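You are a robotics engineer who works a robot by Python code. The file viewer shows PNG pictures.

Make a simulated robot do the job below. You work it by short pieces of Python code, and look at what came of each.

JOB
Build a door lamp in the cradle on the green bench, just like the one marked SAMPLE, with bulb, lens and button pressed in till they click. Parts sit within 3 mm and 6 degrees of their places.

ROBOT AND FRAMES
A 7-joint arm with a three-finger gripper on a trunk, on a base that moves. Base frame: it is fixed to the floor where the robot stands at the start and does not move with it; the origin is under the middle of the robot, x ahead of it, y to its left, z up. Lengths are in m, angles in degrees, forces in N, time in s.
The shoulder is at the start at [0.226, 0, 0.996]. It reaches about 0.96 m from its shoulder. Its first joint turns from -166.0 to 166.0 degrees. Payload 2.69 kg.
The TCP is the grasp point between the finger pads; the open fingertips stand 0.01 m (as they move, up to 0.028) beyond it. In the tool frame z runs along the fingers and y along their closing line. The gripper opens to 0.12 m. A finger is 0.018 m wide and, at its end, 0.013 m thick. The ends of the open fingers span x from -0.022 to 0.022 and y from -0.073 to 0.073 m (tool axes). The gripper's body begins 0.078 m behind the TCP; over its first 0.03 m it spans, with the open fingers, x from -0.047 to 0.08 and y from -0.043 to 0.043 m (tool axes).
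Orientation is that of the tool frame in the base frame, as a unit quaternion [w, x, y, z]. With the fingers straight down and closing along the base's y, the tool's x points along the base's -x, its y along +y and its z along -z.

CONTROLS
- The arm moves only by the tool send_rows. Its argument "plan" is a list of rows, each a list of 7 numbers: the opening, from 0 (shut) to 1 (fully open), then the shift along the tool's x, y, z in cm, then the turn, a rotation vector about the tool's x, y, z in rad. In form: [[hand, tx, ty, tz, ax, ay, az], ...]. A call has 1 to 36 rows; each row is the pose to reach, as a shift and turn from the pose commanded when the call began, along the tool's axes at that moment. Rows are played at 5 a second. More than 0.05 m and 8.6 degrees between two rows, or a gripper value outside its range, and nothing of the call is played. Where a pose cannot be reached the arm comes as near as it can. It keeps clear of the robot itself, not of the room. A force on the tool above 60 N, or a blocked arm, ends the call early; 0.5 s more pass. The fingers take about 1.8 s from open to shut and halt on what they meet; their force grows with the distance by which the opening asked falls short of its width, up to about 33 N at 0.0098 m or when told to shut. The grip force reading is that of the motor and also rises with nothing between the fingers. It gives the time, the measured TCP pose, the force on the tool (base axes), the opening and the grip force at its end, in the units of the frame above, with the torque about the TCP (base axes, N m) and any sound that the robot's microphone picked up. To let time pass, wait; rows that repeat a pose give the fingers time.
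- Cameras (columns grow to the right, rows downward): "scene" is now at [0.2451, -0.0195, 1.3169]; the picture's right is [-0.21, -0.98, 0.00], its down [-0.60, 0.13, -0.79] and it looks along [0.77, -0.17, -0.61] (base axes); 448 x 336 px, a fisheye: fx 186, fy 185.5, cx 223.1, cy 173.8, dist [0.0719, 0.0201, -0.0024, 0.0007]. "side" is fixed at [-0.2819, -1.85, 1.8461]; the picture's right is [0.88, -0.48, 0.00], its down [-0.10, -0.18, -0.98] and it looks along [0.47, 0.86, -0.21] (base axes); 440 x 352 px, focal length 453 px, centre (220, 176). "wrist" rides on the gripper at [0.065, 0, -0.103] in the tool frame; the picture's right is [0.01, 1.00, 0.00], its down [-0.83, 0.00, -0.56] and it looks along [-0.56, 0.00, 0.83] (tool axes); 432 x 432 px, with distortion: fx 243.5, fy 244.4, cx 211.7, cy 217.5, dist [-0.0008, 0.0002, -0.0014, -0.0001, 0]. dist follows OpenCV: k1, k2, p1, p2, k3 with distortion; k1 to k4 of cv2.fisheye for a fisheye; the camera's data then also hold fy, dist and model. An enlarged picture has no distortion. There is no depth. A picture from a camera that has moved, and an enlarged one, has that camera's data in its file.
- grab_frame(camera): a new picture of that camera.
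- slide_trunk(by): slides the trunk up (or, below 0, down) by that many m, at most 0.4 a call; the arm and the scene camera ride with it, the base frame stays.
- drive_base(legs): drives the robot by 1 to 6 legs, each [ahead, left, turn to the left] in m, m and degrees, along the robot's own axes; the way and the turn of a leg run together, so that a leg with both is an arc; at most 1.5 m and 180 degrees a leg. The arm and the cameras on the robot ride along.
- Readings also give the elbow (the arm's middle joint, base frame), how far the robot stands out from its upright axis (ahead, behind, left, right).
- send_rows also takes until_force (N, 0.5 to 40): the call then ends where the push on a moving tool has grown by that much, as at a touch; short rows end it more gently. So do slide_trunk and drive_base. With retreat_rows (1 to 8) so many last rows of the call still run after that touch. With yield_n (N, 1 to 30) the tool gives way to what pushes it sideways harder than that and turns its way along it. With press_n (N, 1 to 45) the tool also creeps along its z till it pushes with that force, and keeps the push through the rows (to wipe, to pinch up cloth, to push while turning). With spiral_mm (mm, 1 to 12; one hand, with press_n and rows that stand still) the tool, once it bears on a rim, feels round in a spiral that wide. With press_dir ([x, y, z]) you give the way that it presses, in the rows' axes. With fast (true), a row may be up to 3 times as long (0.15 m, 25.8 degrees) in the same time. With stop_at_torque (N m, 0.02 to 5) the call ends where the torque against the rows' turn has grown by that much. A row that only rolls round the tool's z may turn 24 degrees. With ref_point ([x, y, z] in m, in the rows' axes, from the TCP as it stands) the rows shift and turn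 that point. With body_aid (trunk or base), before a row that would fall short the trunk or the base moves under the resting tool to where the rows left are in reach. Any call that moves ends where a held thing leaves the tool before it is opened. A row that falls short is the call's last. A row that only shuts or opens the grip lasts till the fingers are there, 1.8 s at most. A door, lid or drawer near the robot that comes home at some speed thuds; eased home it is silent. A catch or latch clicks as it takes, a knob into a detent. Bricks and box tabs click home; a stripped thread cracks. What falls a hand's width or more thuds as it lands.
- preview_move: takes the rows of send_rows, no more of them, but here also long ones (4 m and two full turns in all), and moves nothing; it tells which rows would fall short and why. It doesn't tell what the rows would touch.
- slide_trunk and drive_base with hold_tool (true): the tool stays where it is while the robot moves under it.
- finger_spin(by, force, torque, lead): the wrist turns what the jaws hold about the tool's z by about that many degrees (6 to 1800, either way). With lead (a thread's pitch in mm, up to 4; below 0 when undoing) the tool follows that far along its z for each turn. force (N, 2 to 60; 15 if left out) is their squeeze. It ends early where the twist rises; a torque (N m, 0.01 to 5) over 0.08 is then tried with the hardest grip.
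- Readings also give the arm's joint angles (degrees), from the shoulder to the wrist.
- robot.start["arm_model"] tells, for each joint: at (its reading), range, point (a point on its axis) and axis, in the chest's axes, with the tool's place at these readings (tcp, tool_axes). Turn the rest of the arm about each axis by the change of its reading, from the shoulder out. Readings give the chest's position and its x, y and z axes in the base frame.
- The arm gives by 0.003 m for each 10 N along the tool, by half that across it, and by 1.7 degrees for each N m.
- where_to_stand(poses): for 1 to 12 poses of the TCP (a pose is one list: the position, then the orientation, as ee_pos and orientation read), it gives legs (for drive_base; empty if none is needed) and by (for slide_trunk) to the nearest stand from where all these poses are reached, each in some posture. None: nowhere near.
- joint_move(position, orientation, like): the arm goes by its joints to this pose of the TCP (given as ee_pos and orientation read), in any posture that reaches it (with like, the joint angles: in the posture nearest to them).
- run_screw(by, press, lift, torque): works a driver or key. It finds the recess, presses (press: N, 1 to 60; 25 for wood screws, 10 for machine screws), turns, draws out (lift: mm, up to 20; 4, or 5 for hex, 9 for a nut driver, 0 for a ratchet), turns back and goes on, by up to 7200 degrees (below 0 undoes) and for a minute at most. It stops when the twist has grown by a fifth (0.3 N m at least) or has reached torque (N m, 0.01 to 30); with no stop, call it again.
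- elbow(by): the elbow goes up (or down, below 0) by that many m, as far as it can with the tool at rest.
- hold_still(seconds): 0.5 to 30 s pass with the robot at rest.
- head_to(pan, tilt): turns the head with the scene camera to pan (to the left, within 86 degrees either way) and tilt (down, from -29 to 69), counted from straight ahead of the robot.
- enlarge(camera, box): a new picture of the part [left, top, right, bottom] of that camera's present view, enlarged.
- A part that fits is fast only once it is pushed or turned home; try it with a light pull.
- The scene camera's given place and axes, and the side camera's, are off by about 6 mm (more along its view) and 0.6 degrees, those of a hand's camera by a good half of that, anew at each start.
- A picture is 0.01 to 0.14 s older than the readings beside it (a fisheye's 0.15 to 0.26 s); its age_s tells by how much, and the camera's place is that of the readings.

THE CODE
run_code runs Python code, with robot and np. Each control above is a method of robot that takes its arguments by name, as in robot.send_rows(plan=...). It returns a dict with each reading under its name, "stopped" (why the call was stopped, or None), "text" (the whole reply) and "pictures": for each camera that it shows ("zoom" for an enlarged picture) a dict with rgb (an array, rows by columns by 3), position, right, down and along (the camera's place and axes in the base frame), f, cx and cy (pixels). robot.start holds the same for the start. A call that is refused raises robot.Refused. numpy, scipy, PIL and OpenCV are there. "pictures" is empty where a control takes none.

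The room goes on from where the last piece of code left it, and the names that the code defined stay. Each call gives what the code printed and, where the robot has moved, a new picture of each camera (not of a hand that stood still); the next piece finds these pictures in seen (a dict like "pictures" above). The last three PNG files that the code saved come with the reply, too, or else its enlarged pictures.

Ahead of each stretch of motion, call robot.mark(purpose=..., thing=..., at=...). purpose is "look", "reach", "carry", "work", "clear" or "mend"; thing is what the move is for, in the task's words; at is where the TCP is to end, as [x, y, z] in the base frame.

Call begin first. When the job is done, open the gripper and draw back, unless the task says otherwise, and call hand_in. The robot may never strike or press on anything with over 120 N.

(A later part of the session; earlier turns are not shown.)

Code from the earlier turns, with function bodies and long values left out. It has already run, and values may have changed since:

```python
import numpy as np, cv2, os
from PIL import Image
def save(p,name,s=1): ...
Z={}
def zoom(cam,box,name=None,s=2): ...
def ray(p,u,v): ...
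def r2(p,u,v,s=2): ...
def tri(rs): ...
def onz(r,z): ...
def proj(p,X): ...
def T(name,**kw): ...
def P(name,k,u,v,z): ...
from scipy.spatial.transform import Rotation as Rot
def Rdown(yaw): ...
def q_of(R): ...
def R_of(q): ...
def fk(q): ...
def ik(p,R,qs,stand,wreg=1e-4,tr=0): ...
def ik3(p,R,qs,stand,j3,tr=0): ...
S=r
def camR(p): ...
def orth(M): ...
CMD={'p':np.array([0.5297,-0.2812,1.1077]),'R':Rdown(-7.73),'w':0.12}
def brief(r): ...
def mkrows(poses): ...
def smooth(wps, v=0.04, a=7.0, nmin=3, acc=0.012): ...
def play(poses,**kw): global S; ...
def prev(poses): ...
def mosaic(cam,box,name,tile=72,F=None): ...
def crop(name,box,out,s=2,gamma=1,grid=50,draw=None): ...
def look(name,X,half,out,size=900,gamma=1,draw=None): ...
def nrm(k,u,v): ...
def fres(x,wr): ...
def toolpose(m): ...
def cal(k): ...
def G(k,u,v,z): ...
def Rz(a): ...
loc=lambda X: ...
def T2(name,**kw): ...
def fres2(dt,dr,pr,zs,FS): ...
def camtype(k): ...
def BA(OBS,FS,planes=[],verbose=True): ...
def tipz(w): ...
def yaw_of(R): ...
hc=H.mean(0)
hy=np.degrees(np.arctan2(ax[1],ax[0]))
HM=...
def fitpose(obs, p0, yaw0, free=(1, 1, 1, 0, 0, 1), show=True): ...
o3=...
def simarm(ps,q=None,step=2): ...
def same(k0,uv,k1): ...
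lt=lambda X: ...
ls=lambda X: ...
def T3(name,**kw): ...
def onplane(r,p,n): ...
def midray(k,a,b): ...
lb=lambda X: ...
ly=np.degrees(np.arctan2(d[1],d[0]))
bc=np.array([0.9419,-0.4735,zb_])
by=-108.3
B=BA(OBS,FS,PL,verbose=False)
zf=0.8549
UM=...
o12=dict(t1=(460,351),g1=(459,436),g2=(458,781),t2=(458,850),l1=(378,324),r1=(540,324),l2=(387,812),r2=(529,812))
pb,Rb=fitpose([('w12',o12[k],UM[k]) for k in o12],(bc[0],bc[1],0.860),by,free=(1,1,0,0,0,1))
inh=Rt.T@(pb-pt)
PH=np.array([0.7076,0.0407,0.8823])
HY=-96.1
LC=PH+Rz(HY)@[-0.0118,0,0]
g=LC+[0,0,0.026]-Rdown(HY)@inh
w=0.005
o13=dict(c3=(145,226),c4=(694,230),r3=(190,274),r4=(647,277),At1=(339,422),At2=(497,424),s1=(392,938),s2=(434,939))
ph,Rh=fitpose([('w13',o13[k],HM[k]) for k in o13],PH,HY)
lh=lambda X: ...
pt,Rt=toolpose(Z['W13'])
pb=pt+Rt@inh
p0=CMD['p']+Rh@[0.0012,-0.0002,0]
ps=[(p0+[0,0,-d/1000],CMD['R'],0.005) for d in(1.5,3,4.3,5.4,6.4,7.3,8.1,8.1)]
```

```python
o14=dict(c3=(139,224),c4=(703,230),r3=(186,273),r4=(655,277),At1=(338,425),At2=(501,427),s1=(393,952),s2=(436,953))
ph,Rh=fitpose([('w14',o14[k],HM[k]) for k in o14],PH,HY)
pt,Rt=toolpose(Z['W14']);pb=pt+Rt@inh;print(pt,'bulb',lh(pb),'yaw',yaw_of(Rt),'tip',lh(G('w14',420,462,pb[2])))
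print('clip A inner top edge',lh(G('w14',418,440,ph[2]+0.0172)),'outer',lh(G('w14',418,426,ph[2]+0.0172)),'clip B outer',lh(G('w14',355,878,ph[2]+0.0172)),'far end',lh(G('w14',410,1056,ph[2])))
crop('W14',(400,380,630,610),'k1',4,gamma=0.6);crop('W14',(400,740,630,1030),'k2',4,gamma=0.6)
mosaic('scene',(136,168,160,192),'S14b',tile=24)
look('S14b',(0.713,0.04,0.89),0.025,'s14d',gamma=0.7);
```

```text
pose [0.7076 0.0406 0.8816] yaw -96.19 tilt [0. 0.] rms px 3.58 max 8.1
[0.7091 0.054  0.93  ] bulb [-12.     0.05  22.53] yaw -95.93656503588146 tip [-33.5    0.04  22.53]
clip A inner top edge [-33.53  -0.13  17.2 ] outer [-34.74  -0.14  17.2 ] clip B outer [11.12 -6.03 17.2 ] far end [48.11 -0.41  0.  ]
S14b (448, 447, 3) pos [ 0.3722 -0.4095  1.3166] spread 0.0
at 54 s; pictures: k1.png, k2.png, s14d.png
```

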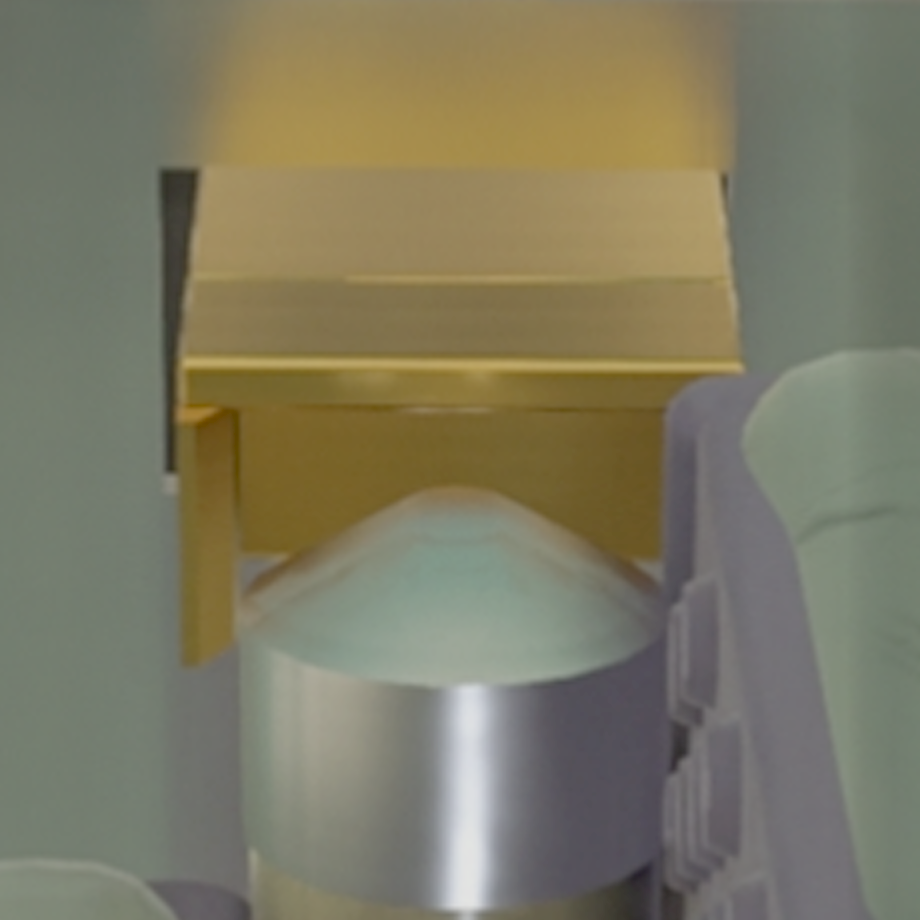

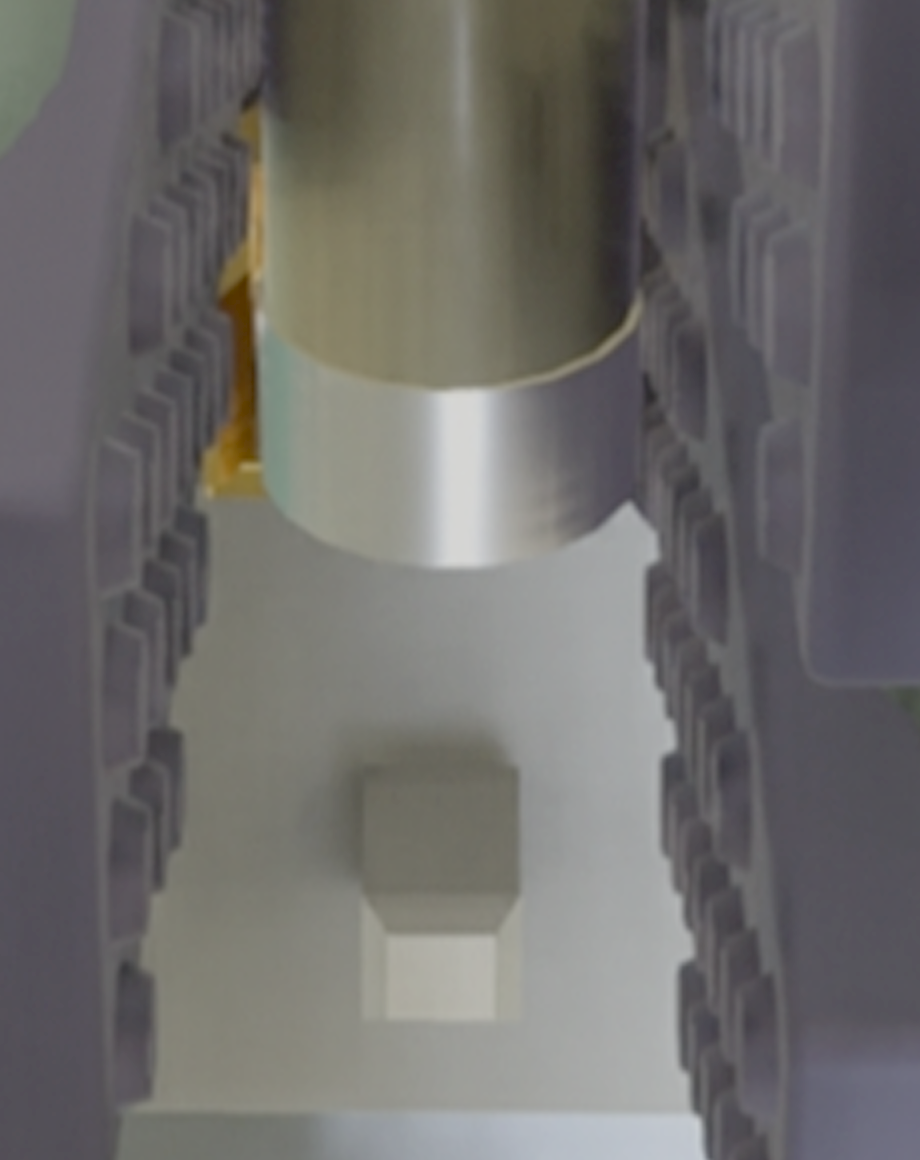

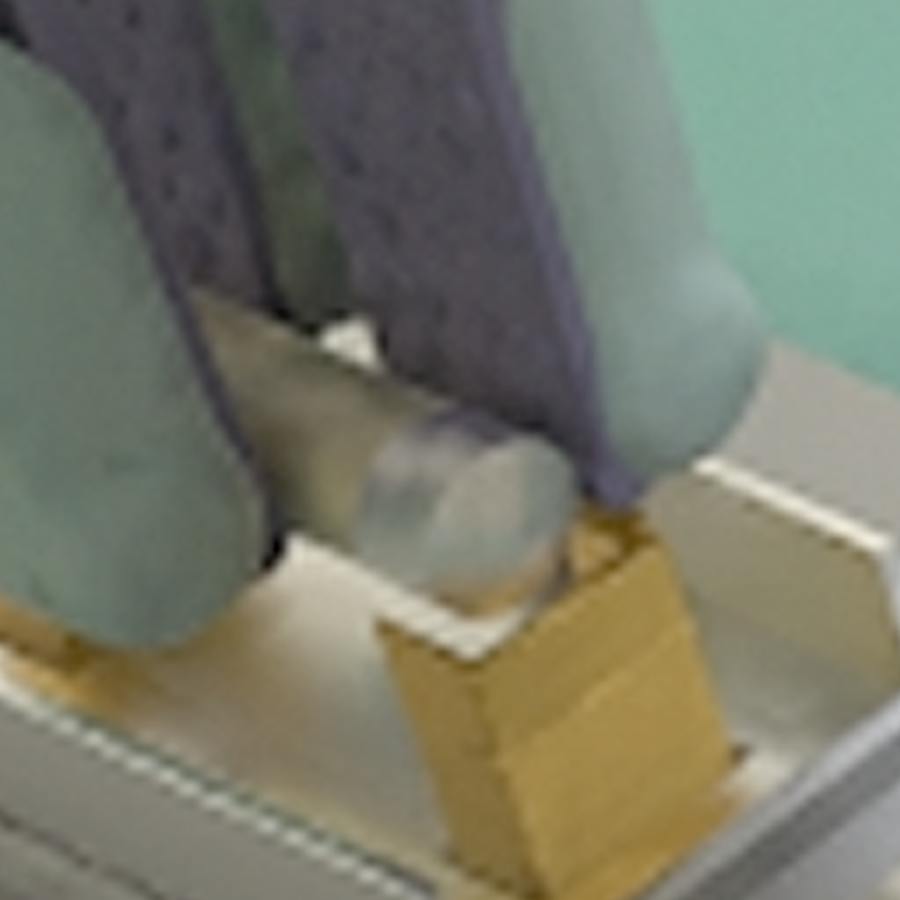

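```python
crop('W11',(180,170,560,500),'k1',2.7,gamma=1.1);crop('W11',(620,70,980,400),'k2',2.7,gamma=1.1)
crop('W10',(400,760,630,960),'k3',4,gamma=0.7)
ph3,Rh3=fitpose([('w3',o3[k],HM[k]) for k in o3],hc,hy)
l3=lambda X:np.round(1000*Rh3.T@(X-ph3),2)
z17=ph3[2]+0.0172
print('A outer',l3(G('clipA',470,392,z17)),'inner',l3(G('clipA',470,447,z17)),'side top start',l3(G('clipA',135,465,z17)),'side top end',l3(G('clipA',142,759,z17)),l3(G('clipA',130,759,z17)),l3(G('clipA',154,759,z17)))
print('B outer',l3(G('clipB',470,756,z17)),'inner top',l3(G('clipB',470,738,z17)),'side top start',l3(G('clipB',180,534,z17)))
pl=ph3+Rh3@[0.0038,0,0]
print('B face',[l3(onplane(ray(cal('clipB'),u,v),pl,Rh3[:,0])) for u,v in((207,132),(240,360),(698,364),(231,501),(705,503),(193,534),(170,534))])
print('B inner wall foot',l3(G('clipB',470,568,ph3[2]+0.0108)),'chamfer low',l3(G('clipB',470,716,ph3[2]+0.016)))
```

```text
pose [ 1.0174 -0.4828  0.8684] yaw 11.69 tilt [0. 0.] rms px 1.02 max 2.8
A outer [-34.66  -0.07  17.2 ] inner [-33.54  -0.07  17.2 ] side top start [-33.13  -6.72  17.2 ] side top end [-26.91  -6.76  17.2 ] [-26.9  -7.   17.2] [-26.91  -6.51  17.2 ]
B outer [10.9   0.09 17.2 ] inner top [10.36  0.08 17.2 ] side top start [ 4.43 -6.73 17.2 ]
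B face [array([ 3.8 , -6.81,  0.03]), array([ 3.8 , -5.56, 10.73]), array([ 3.8 ,  5.57, 10.79]), array([ 3.8 , -5.54, 16.75]), array([ 3.8 ,  5.57, 16.72]), array([ 3.8 , -6.37, 18.1 ]), array([ 3.8 , -6.91, 18.11])]
B inner wall foot [ 9.9   0.05 10.8 ] chamfer low [10.6   0.08 16.  ]
at 54 s; pictures: k1.png, k2.png, k3.png
```

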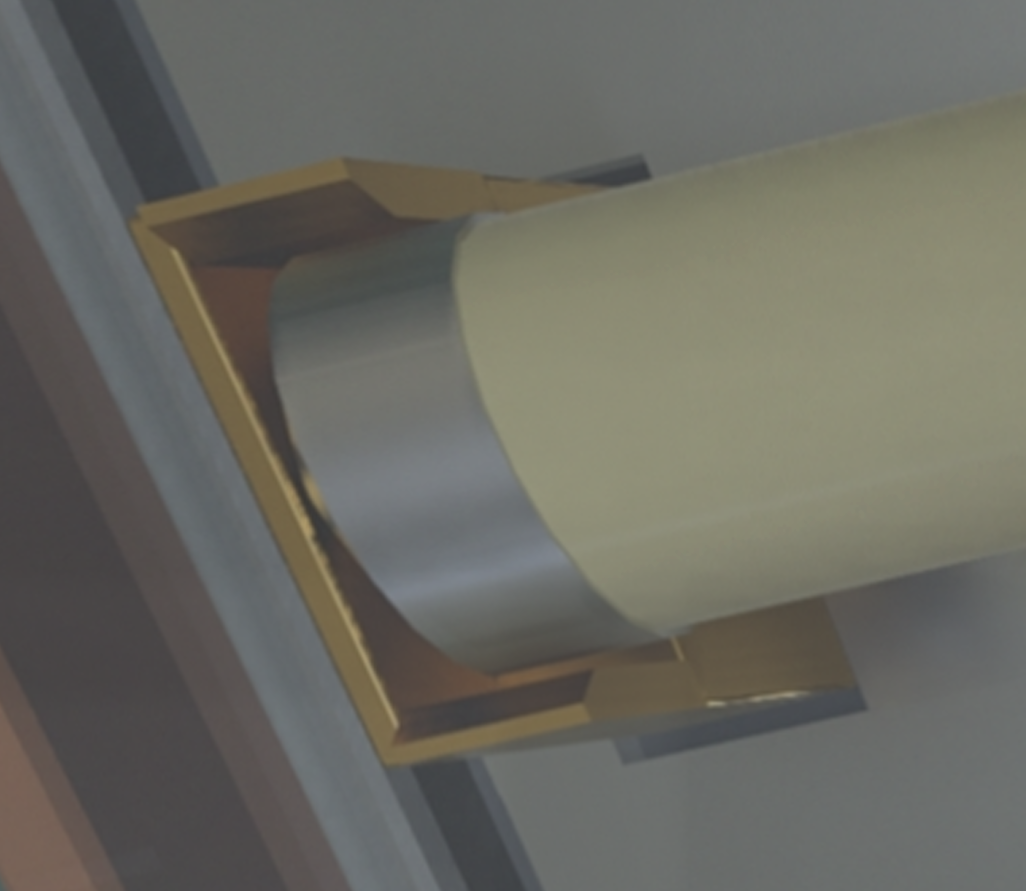

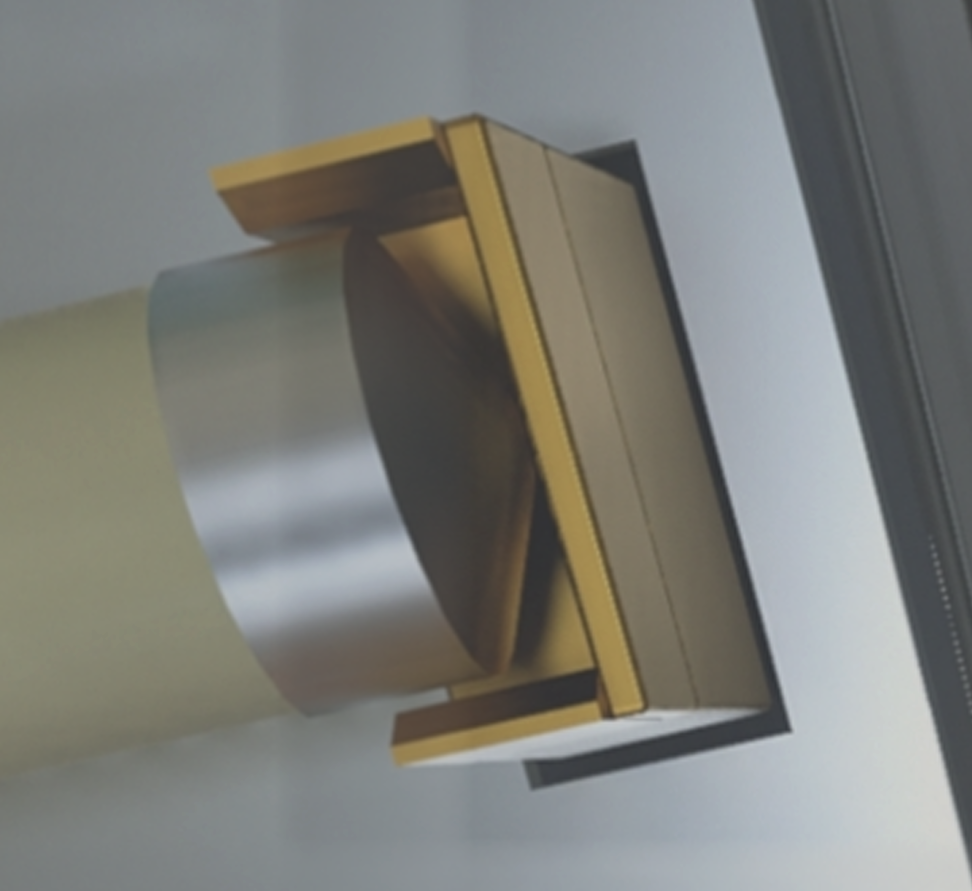

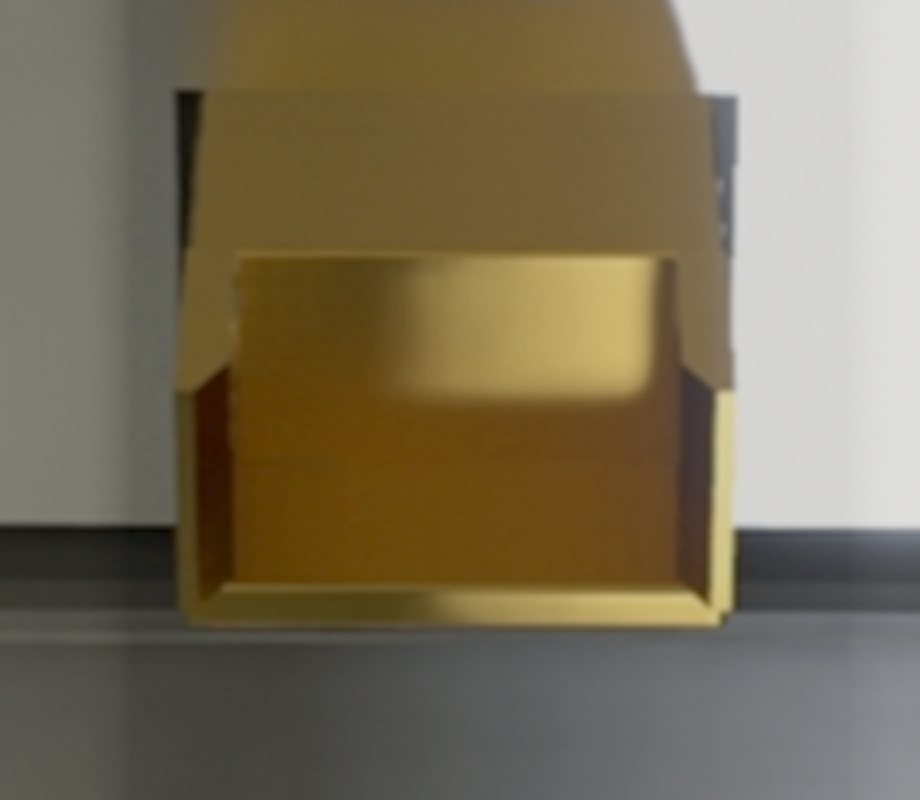

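```python
def calS(k):
    m=Z[k];e=B['x'][11:17];R=orth(camR(m));R2=R@Rot.from_rotvec(e[3:]).as_matrix();o=dict(m);o.update(position=m['position']+R@e[:3],right=R2[:,0],down=R2[:,1],along=R2[:,2]);return o
def boxl(x0,x1,y0,y1,z0,z1):
    L=[]
    for z in(z0,z1):L.append([(x0,y0,z),(x1,y0,z),(x1,y1,z),(x0,y1,z),(x0,y0,z)])
    for x in(x0,x1):
        for y in(y0,y1):L.append([(x,y,z0),(x,y,z1)])
    return L
def circ(x,r): return [[(x,r*np.cos(a),r*np.sin(a)) for a in np.linspace(0,2*np.pi,40)]]
def drawm(im,cam,L,p,R,col,sh=(0,0)):
    for l in L:
        uv=proj(cam,p+(np.array(l)/1000)@R.T)+sh;cv2.polylines(im,[np.round(uv*16).astype(np.int32)],False,col,1,cv2.LINE_AA,4)
CLB=boxl(3.8,10.93,-6.85,6.85,0,10.8)+boxl(9.8,10.93,-6.8,6.8,10.8,17.2)+[[(3.8,s*6.85,10.8),(3.8,s*6.85,18.1),(9.8,s*6.85,18.1)] for s in(1,-1)]
BUL=circ(18.55,5.17)+circ(12.8,5.17)+circ(21,1)+[[(x,5.2,-2.1) for x in(-23.5,20.5)]]
cs=calS('s14d')
sh=np.mean([np.array(uv)-proj(cs,ph+Rh@np.array(M)/1000) for uv,M in(((478,662),(10.93,-6.8,17.2)),((664,541),(10.93,6.8,17.2)),((374,622),(3.8,-6.85,18.1)),((502,752),(10.93,-6.85,10.8)))],0);print(sh)
ims=[];cw=cal('w14')['position'];u=(pb-cw)/np.linalg.norm(pb-cw)
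for d in(0,0.0015):
    im=Z['s14d']['rgb'].copy();drawm(im,cs,CLB,ph,Rh,(255,0,0),sh);drawm(im,cs,BUL,pb+u*d,Rz(-95.9),(0,0,255),sh);ims.append(im[350:850,300:800]);print(lh(pb+u*d))
Image.fromarray(np.hstack(ims)).resize((1600,800),Image.BICUBIC).save('k1.png')
```

```text
[-23.6914 -12.818 ]
[-12.     0.05  22.53]
[-11.31   0.06  21.2 ]
at 54 s; pictures: k1.png
```

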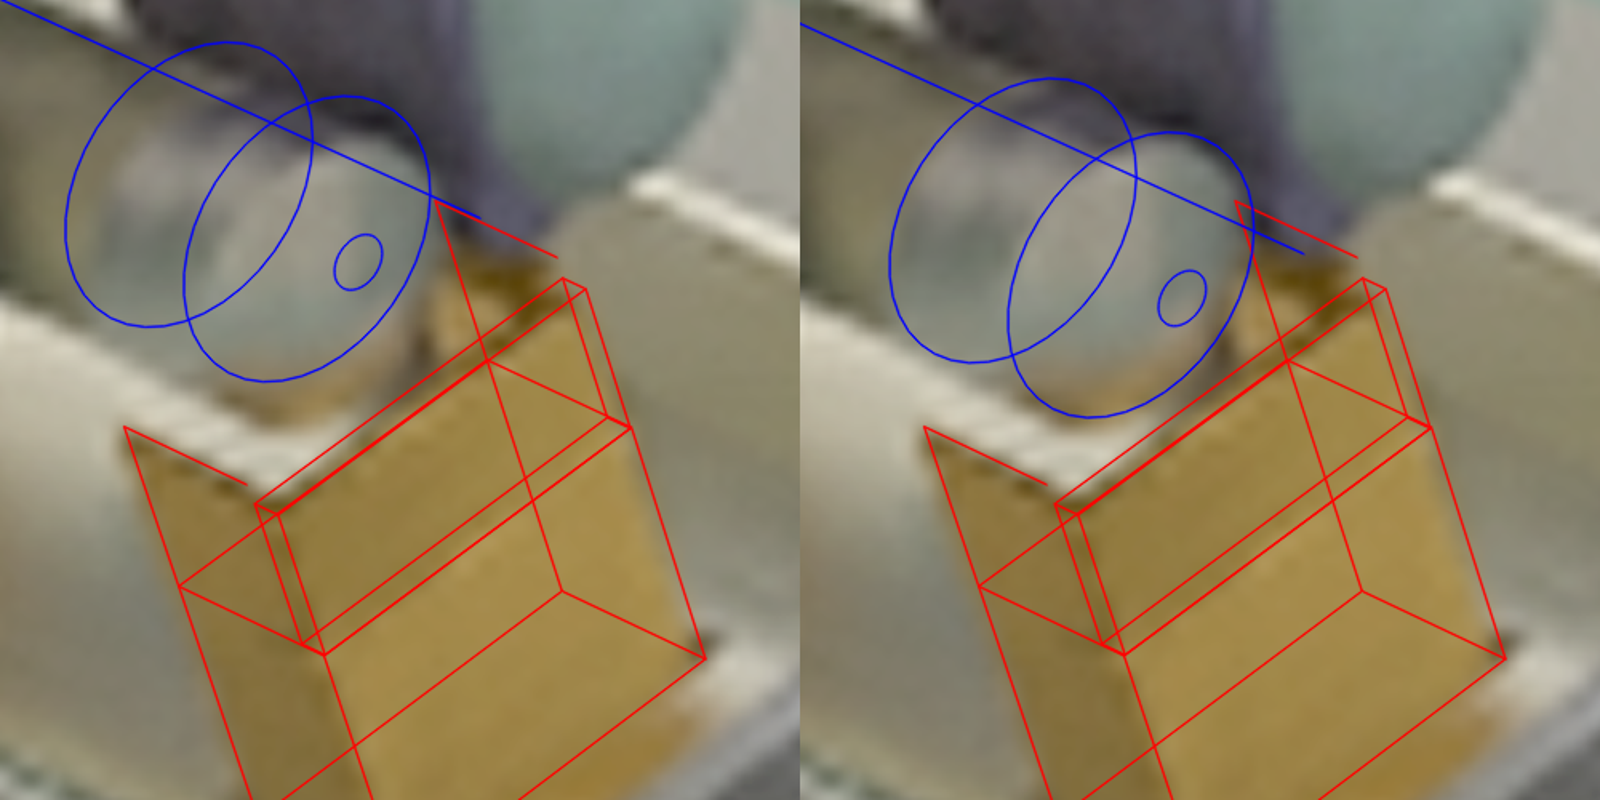

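```python
CMD['p']=toolpose(Z['W14'])[0].copy()
robot.mark(purpose='clear',thing='bulb',at=list(CMD['p']+[0,0,0.01]))
play([(CMD['p'],CMD['R'],0.017),(CMD['p']+[0,0,0.005],CMD['R'],0.017),(CMD['p']+[0,0,0.010],CMD['R'],0.017)])
mosaic('wrist',(126,72,300,280),'W15')
crop('W15',(150,100,900,1200),'w15',1.15,gamma=0.65)
mosaic('scene',(132,164,168,200),'S15',tile=36)
look('S15',(0.713,0.05,0.888),0.04,'s15c',gamma=0.7);
```

```text
t 54.8 stop None ee [0.7088, 0.0524, 0.9393] yaw -95.84 z [ 0.0042 -0.0016 -1.    ] F [0.3, -0.1, -0.5] T [0.0, 0.0, 0.0] w 0.0168 gf 0.0
   q [-29.0, 110.2, -91.6, 65.6, -71.0, 96.8, 3.7] elbow [0.6624, -0.2994, 1.1178] trunk [-0.573, 0.04] cmd [0.7091 0.054  0.94  ]
    {"joints allow a turn about the tool's z of": [170.0, -170.0]}
W15 (1243, 1043, 3) pos [0.7145 0.1183 1.0409] spread 0.0
S15 (448, 447, 3) pos [ 0.3722 -0.4094  1.3167] spread 0.0
at 55 s; pictures: scene, wrist, side, w15.png, s15c.png
```

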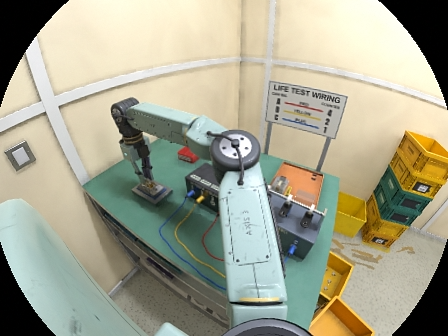

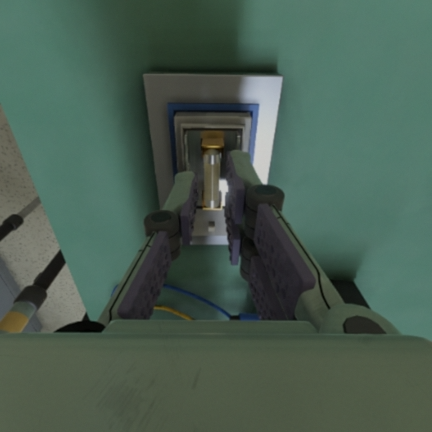

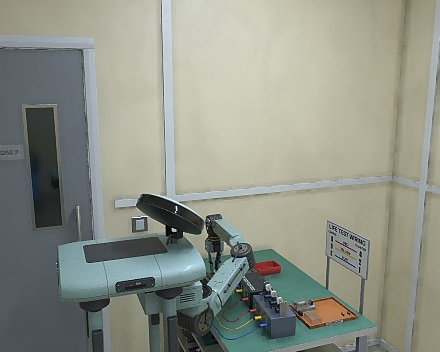

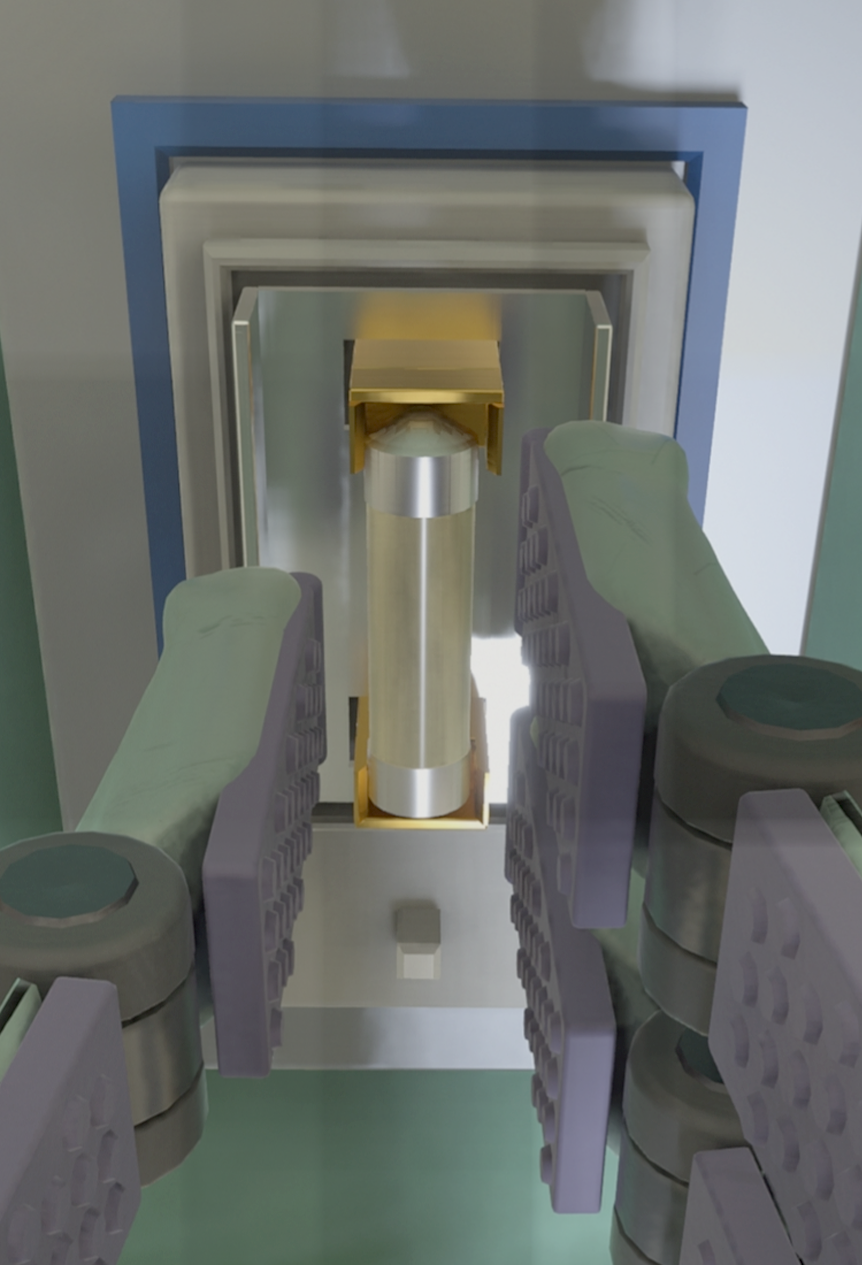

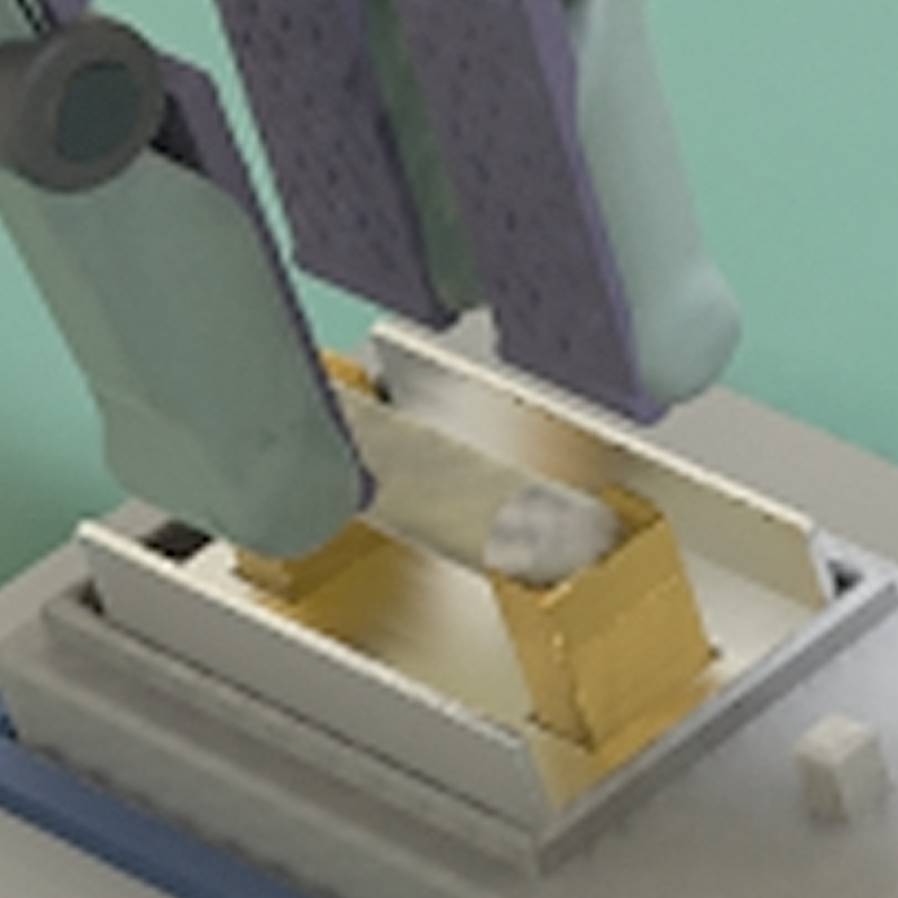

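```python
o15=dict(r3=(203,245),r4=(650,248),At1=(349,390),At2=(503,392),Bt1=(357,828),Bt2=(486,829),s1=(398,906),s2=(440,907))
ph,Rh=fitpose([('w15',o15[k],HM[k]) for k in o15],PH,HY)
u15=dict(t1=(426,457),g1=(423,518),g2=(420,768),t2=(419,818))
pb,Rb=fitpose([('w15',u15[k],UM[k]) for k in u15],LC+[0,0,0.016],HY);pt,Rt=toolpose(Z['W15']);print(lh(pb),lh(pt))
d=lh(pt)
robot.mark(purpose='work',thing='bulb',at=list(CMD['p']-[0,0,0.008]))
p0=CMD['p']+Rh@[0,-d[1]/1000-0.0002,0]
play([(p0+[0,0,-0.002],CMD['R'],0.0),(p0+[0,0,-0.004],CMD['R'],0.0),(p0+[0,0,-0.005],CMD['R'],0.0)])
if S['gripper_width']<0.003:
    p0=CMD['p'].copy()
    r=play([(p0+[0,0,-d/1000],CMD['R'],0.0) for d in(1.5,3,4.5,6,7.5,9,9)],until_force=28);print(r['text'])
mosaic('scene',(132,164,168,200),'S16',tile=36)
look('S16',(0.713,0.05,0.888),0.04,'s16c',gamma=0.7);
```

```text
pose [0.7077 0.0405 0.8825] yaw -96.24 tilt [0. 0.] rms px 1.23 max 2.4
pose [0.7088 0.0519 0.899 ] yaw -96.58 tilt [0. 0.] rms px 0.75 max 1.2
[-11.48  -0.18  16.52] [-12.57  -0.62  56.3 ]
t 55.7 stop None ee [0.7086, 0.0528, 0.934] yaw -95.92 z [ 0.0042 -0.0016 -1.    ] F [0.5, -0.6, 0.1] T [-0.02, 0.02, -0.02] w 0.0 gf 26.8
   q [-28.7, 109.9, -91.7, 66.3, -71.2, 96.4, 3.9] elbow [0.6618, -0.3003, 1.1196] trunk [-0.573, 0.04] cmd [0.7095 0.054  0.935 ]
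    {"joints allow a turn about the tool's z of": [170.0, -170.0]}
t 57.3 stop None ee [0.7097, 0.054, 0.9296] yaw -96.00 z [ 0.0058  0.0025 -1.    ] F [0.2, 0.5, 10.0] T [0.02, 0.01, -0.03] w 0.0 gf 26.5
   q [-28.7, 109.6, -91.9, 66.4, -71.6, 95.9, 4.0] elbow [0.6649, -0.3005, 1.1151] trunk [-0.573, 0.04] cmd [0.7095 0.054  0.926 ]
    {"joints allow a turn about the tool's z of": [170.0, -170.0], 'heard': 'snap'}
time: 57.3
ee_pos: [0.7097, 0.054, 0.9296]
orientation: [0.001, 0.743, 0.669, 0.003]
ft_force: [0.2, 0.5, 10.0]
ft_torque: [0.02, 0.01, -0.03]
gripper_width: 0.0
grip_force: 26.5
joint angles: [-28.7, 109.6, -91.9, 66.4, -71.6, 95.9, 4.0]
elbow: [0.6649, -0.3005, 1.1151]
joints allow a turn about the tool's z of: [170.0, -170.0]
trunk travel left (down, up): [-0.573, 0.04]
robot x, y, heading: [0.1338, -0.4262, -7.8]
stands out: [0.584, 0.306, 0.639, 0.306]
chest position: [0.2589, -0.4428, 0.996]
chest axes: [[0.9909, -0.1346, 0.0005], [0.1346, 0.9909, 0.0005], [-0.0006, -0.0005, 1.0]]
head pan, tilt: [32.0, 38.1]
heard: snap
S16 (448, 447, 3) pos [ 0.3716 -0.41    1.3169] spread 0.0
at 57 s; pictures: scene, wrist, side, s16c.png
```

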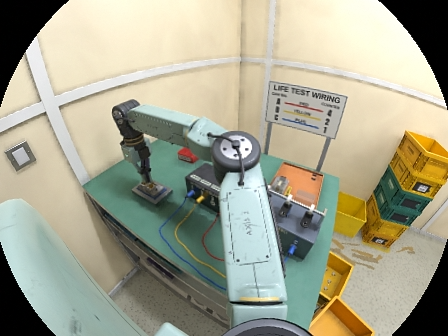

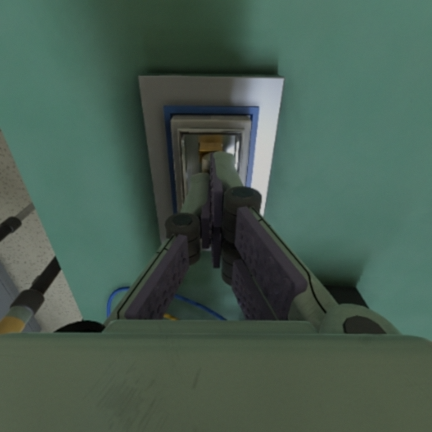

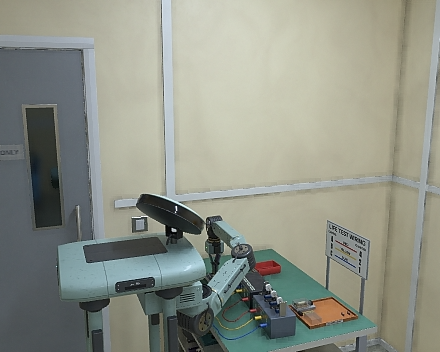

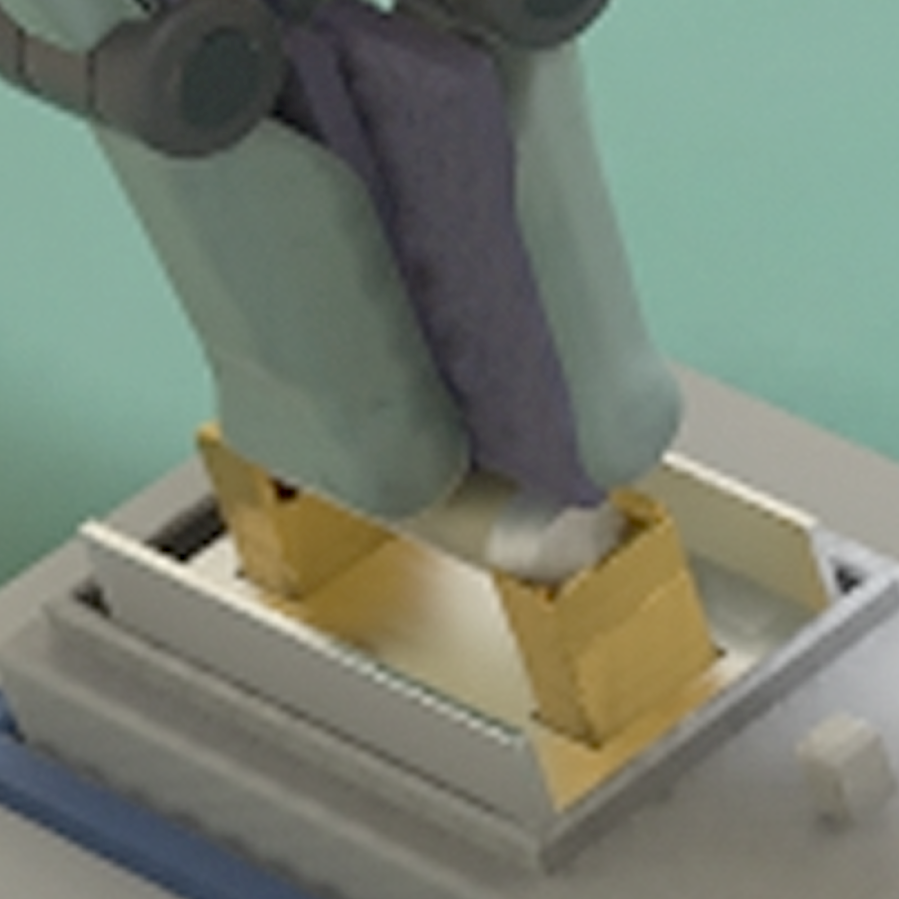

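```python
def TW(name,**kw):
    x,e=tri([ray(cal(k),*v) for k,v in kw.items()]); print(name,x,np.round(np.array(e)*1000,2)); return x
a=TW('lens top a',w1l=(636,206),w11b=(338,772));b=TW('lens top b',w1l=(542,553),w11b=(852,690));c=TW('lens top c',w1l=(88,431),w11a=(522,686))
TW('tray corner top',w1f=(389,263),w11a=(1112,611),w3=(36,697),w2=(262,589))
LT=np.array([G('w1l',u,v,zf+0.0255) for u,v in[(130,52),(636,206),(542,553),(88,431)]]);lc=LT.mean(0);print(LT,lc,ly)
g=np.array([lc[0]-0.0002,lc[1],zf+0.015+0.0276])
robot.mark(purpose='reach',thing='lens',at=list(g))
ps=smooth([(CMD['p']+[0,0,0.035],CMD['R'],0.0),((0.735,-0.01,1.015),Rdown(-96.5),0.012),((0.84,-0.22,1.045),Rdown(-97),0.045),((g[0]+0.002,g[1]+0.06,1.015),Rdown(ly),0.056),((g[0],g[1],0.96),Rdown(ly),0.056),((g[0],g[1],0.915),Rdown(ly),0.056)],acc=0.01)
simarm(ps,step=3);prev(ps)
```

```text
lens top a [ 0.8753 -0.4546  0.8793] [0.17 0.17]
lens top b [ 0.9206 -0.461   0.8796] [0.2 0.2]
lens top c [ 0.9112 -0.5282  0.8786] [0.22 0.22]
tray corner top [ 1.0819 -0.5664  0.8635] [0.97 0.8  0.58 0.7 ]
[[ 0.8658 -0.5215  0.8804]
 [ 0.8754 -0.4548  0.8804]
 [ 0.9205 -0.4612  0.8804]
 [ 0.9111 -0.528   0.8804]] [ 0.8932 -0.4914  0.8804] -98.10785173421642
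[0.709 0.054 0.933] -96 [-29. 110. -92.  66. -71.  96.   4.] 0.0 [ 0.662 -0.301  1.117]
[0.721 0.025 0.998] -96 [-26. 115. -88.  64. -68. 102.   1.] 0.0 [ 0.658 -0.321  1.147]
[ 0.769 -0.076  1.031] -97 [-10. 117. -83.  73. -66. 104.  -4.] 0.0 [ 0.676 -0.41   1.164]
[ 0.823 -0.178  1.044] -97 [  4. 117. -79.  76. -66. 106. -13.] 0.0 [ 0.677 -0.489  1.165]
[ 0.863 -0.288  1.042] -97 [ 18. 115. -76.  79. -67. 107. -23.] 0.0 [ 0.665 -0.565  1.156]
[ 0.893 -0.399  1.024] -98 [ 30. 112. -75.  80. -70. 108. -34.] 0.0 [ 0.642 -0.631  1.139]
[ 0.893 -0.491  0.965] -98 [ 41. 106. -76.  86. -74. 104. -41.] 0.0 [ 0.61  -0.694  1.104]
[ 0.893 -0.491  0.915] -98 [ 43. 102. -80.  90. -77. 100. -39.] 0.0 [ 0.609 -0.704  1.079]
22 every row is in reach
at 57 s; pictures: scene, wrist, side
```

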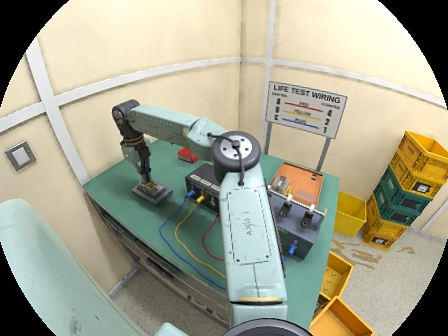

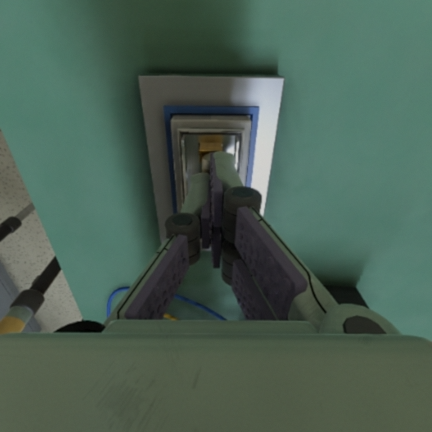

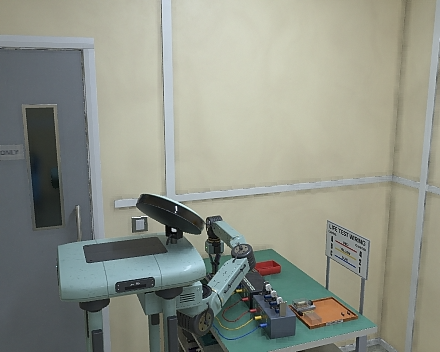

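```python
g[2]=zf+0.0135+0.0278
r=play(ps)
if r['stopped'] is None and r['gripper_width']>0.053:
    mosaic('wrist',(72,0,360,300),'W17')
    ps=smooth([(g+[0,0,0.009],CMD['R'],0.056),(g,CMD['R'],0.056)],v=0.005,acc=0.004)
    r=play(ps,until_force=5)
    if r['stopped'] is None: play([(CMD['p'],CMD['R'],0.037)]*2)
mosaic('wrist',(72,0,360,300),'W18')
crop('W18',(0,0,1730,1800),'w18a',0.6,gamma=0.8)
crop('W18',(450,650,1250,1550),'w18',1.3,gamma=0.9)
mosaic('scene',(132,168,172,208),'S18',tile=40)
look('S18',(0.713,0.045,0.875),0.06,'s18c');
```

```text
t 62.2 stop None ee [0.8929, -0.4912, 0.915] yaw -98.03 z [-0.0004 -0.0056 -1.    ] F [-0.4, -0.3, -0.7] T [0.04, -0.04, -0.01] w 0.0542 gf 0.0
   q [42.7, 102.7, -80.0, 90.5, -77.2, 99.7, -39.7] elbow [0.6037, -0.7027, 1.0805] trunk [-0.573, 0.04] cmd [ 0.893  -0.4914  0.915 ]
    {"joints allow a turn about the tool's z of": [220.0, -130.0]}
W17 (1792, 1728, 3) pos [ 0.9003 -0.427   1.0178] spread 0.0
t 63.7 stop None ee [0.8934, -0.4924, 0.8946] yaw -98.03 z [ 0.0011 -0.0043 -1.    ] F [0.1, 0.4, -0.1] T [-0.01, 0.03, 0.0] w 0.0542 gf 0.1
   q [43.1, 101.3, -81.3, 91.8, -78.5, 98.2, -39.3] elbow [0.608, -0.7057, 1.0732] trunk [-0.573, 0.04] cmd [ 0.893  -0.4914  0.8962]
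    {"joints allow a turn about the tool's z of": [220.0, -130.0]}
t 64.6 stop None ee [0.8935, -0.4923, 0.8945] yaw -98.03 z [ 0.0011 -0.0043 -1.    ] F [-0.1, 0.7, -0.3] T [-0.02, 0.02, -0.01] w 0.0459 gf 25.3
   q [43.1, 101.3, -81.3, 91.8, -78.5, 98.2, -39.3] elbow [0.608, -0.7057, 1.0732] trunk [-0.573, 0.04] cmd [ 0.893  -0.4914  0.8962]
    {'mean force': [0.13, 0.1, -0.13], "joints allow a turn about the tool's z of": [220.0, -130.0]}
W18 (1792, 1728, 3) pos [ 0.9004 -0.4273  0.998 ] spread 0.0
S18 (448, 448, 3) pos [ 0.3722 -0.4095  1.3167] spread 0.0
at 65 s; pictures: scene, wrist, side, w18a.png, w18.png, s18c.png
```

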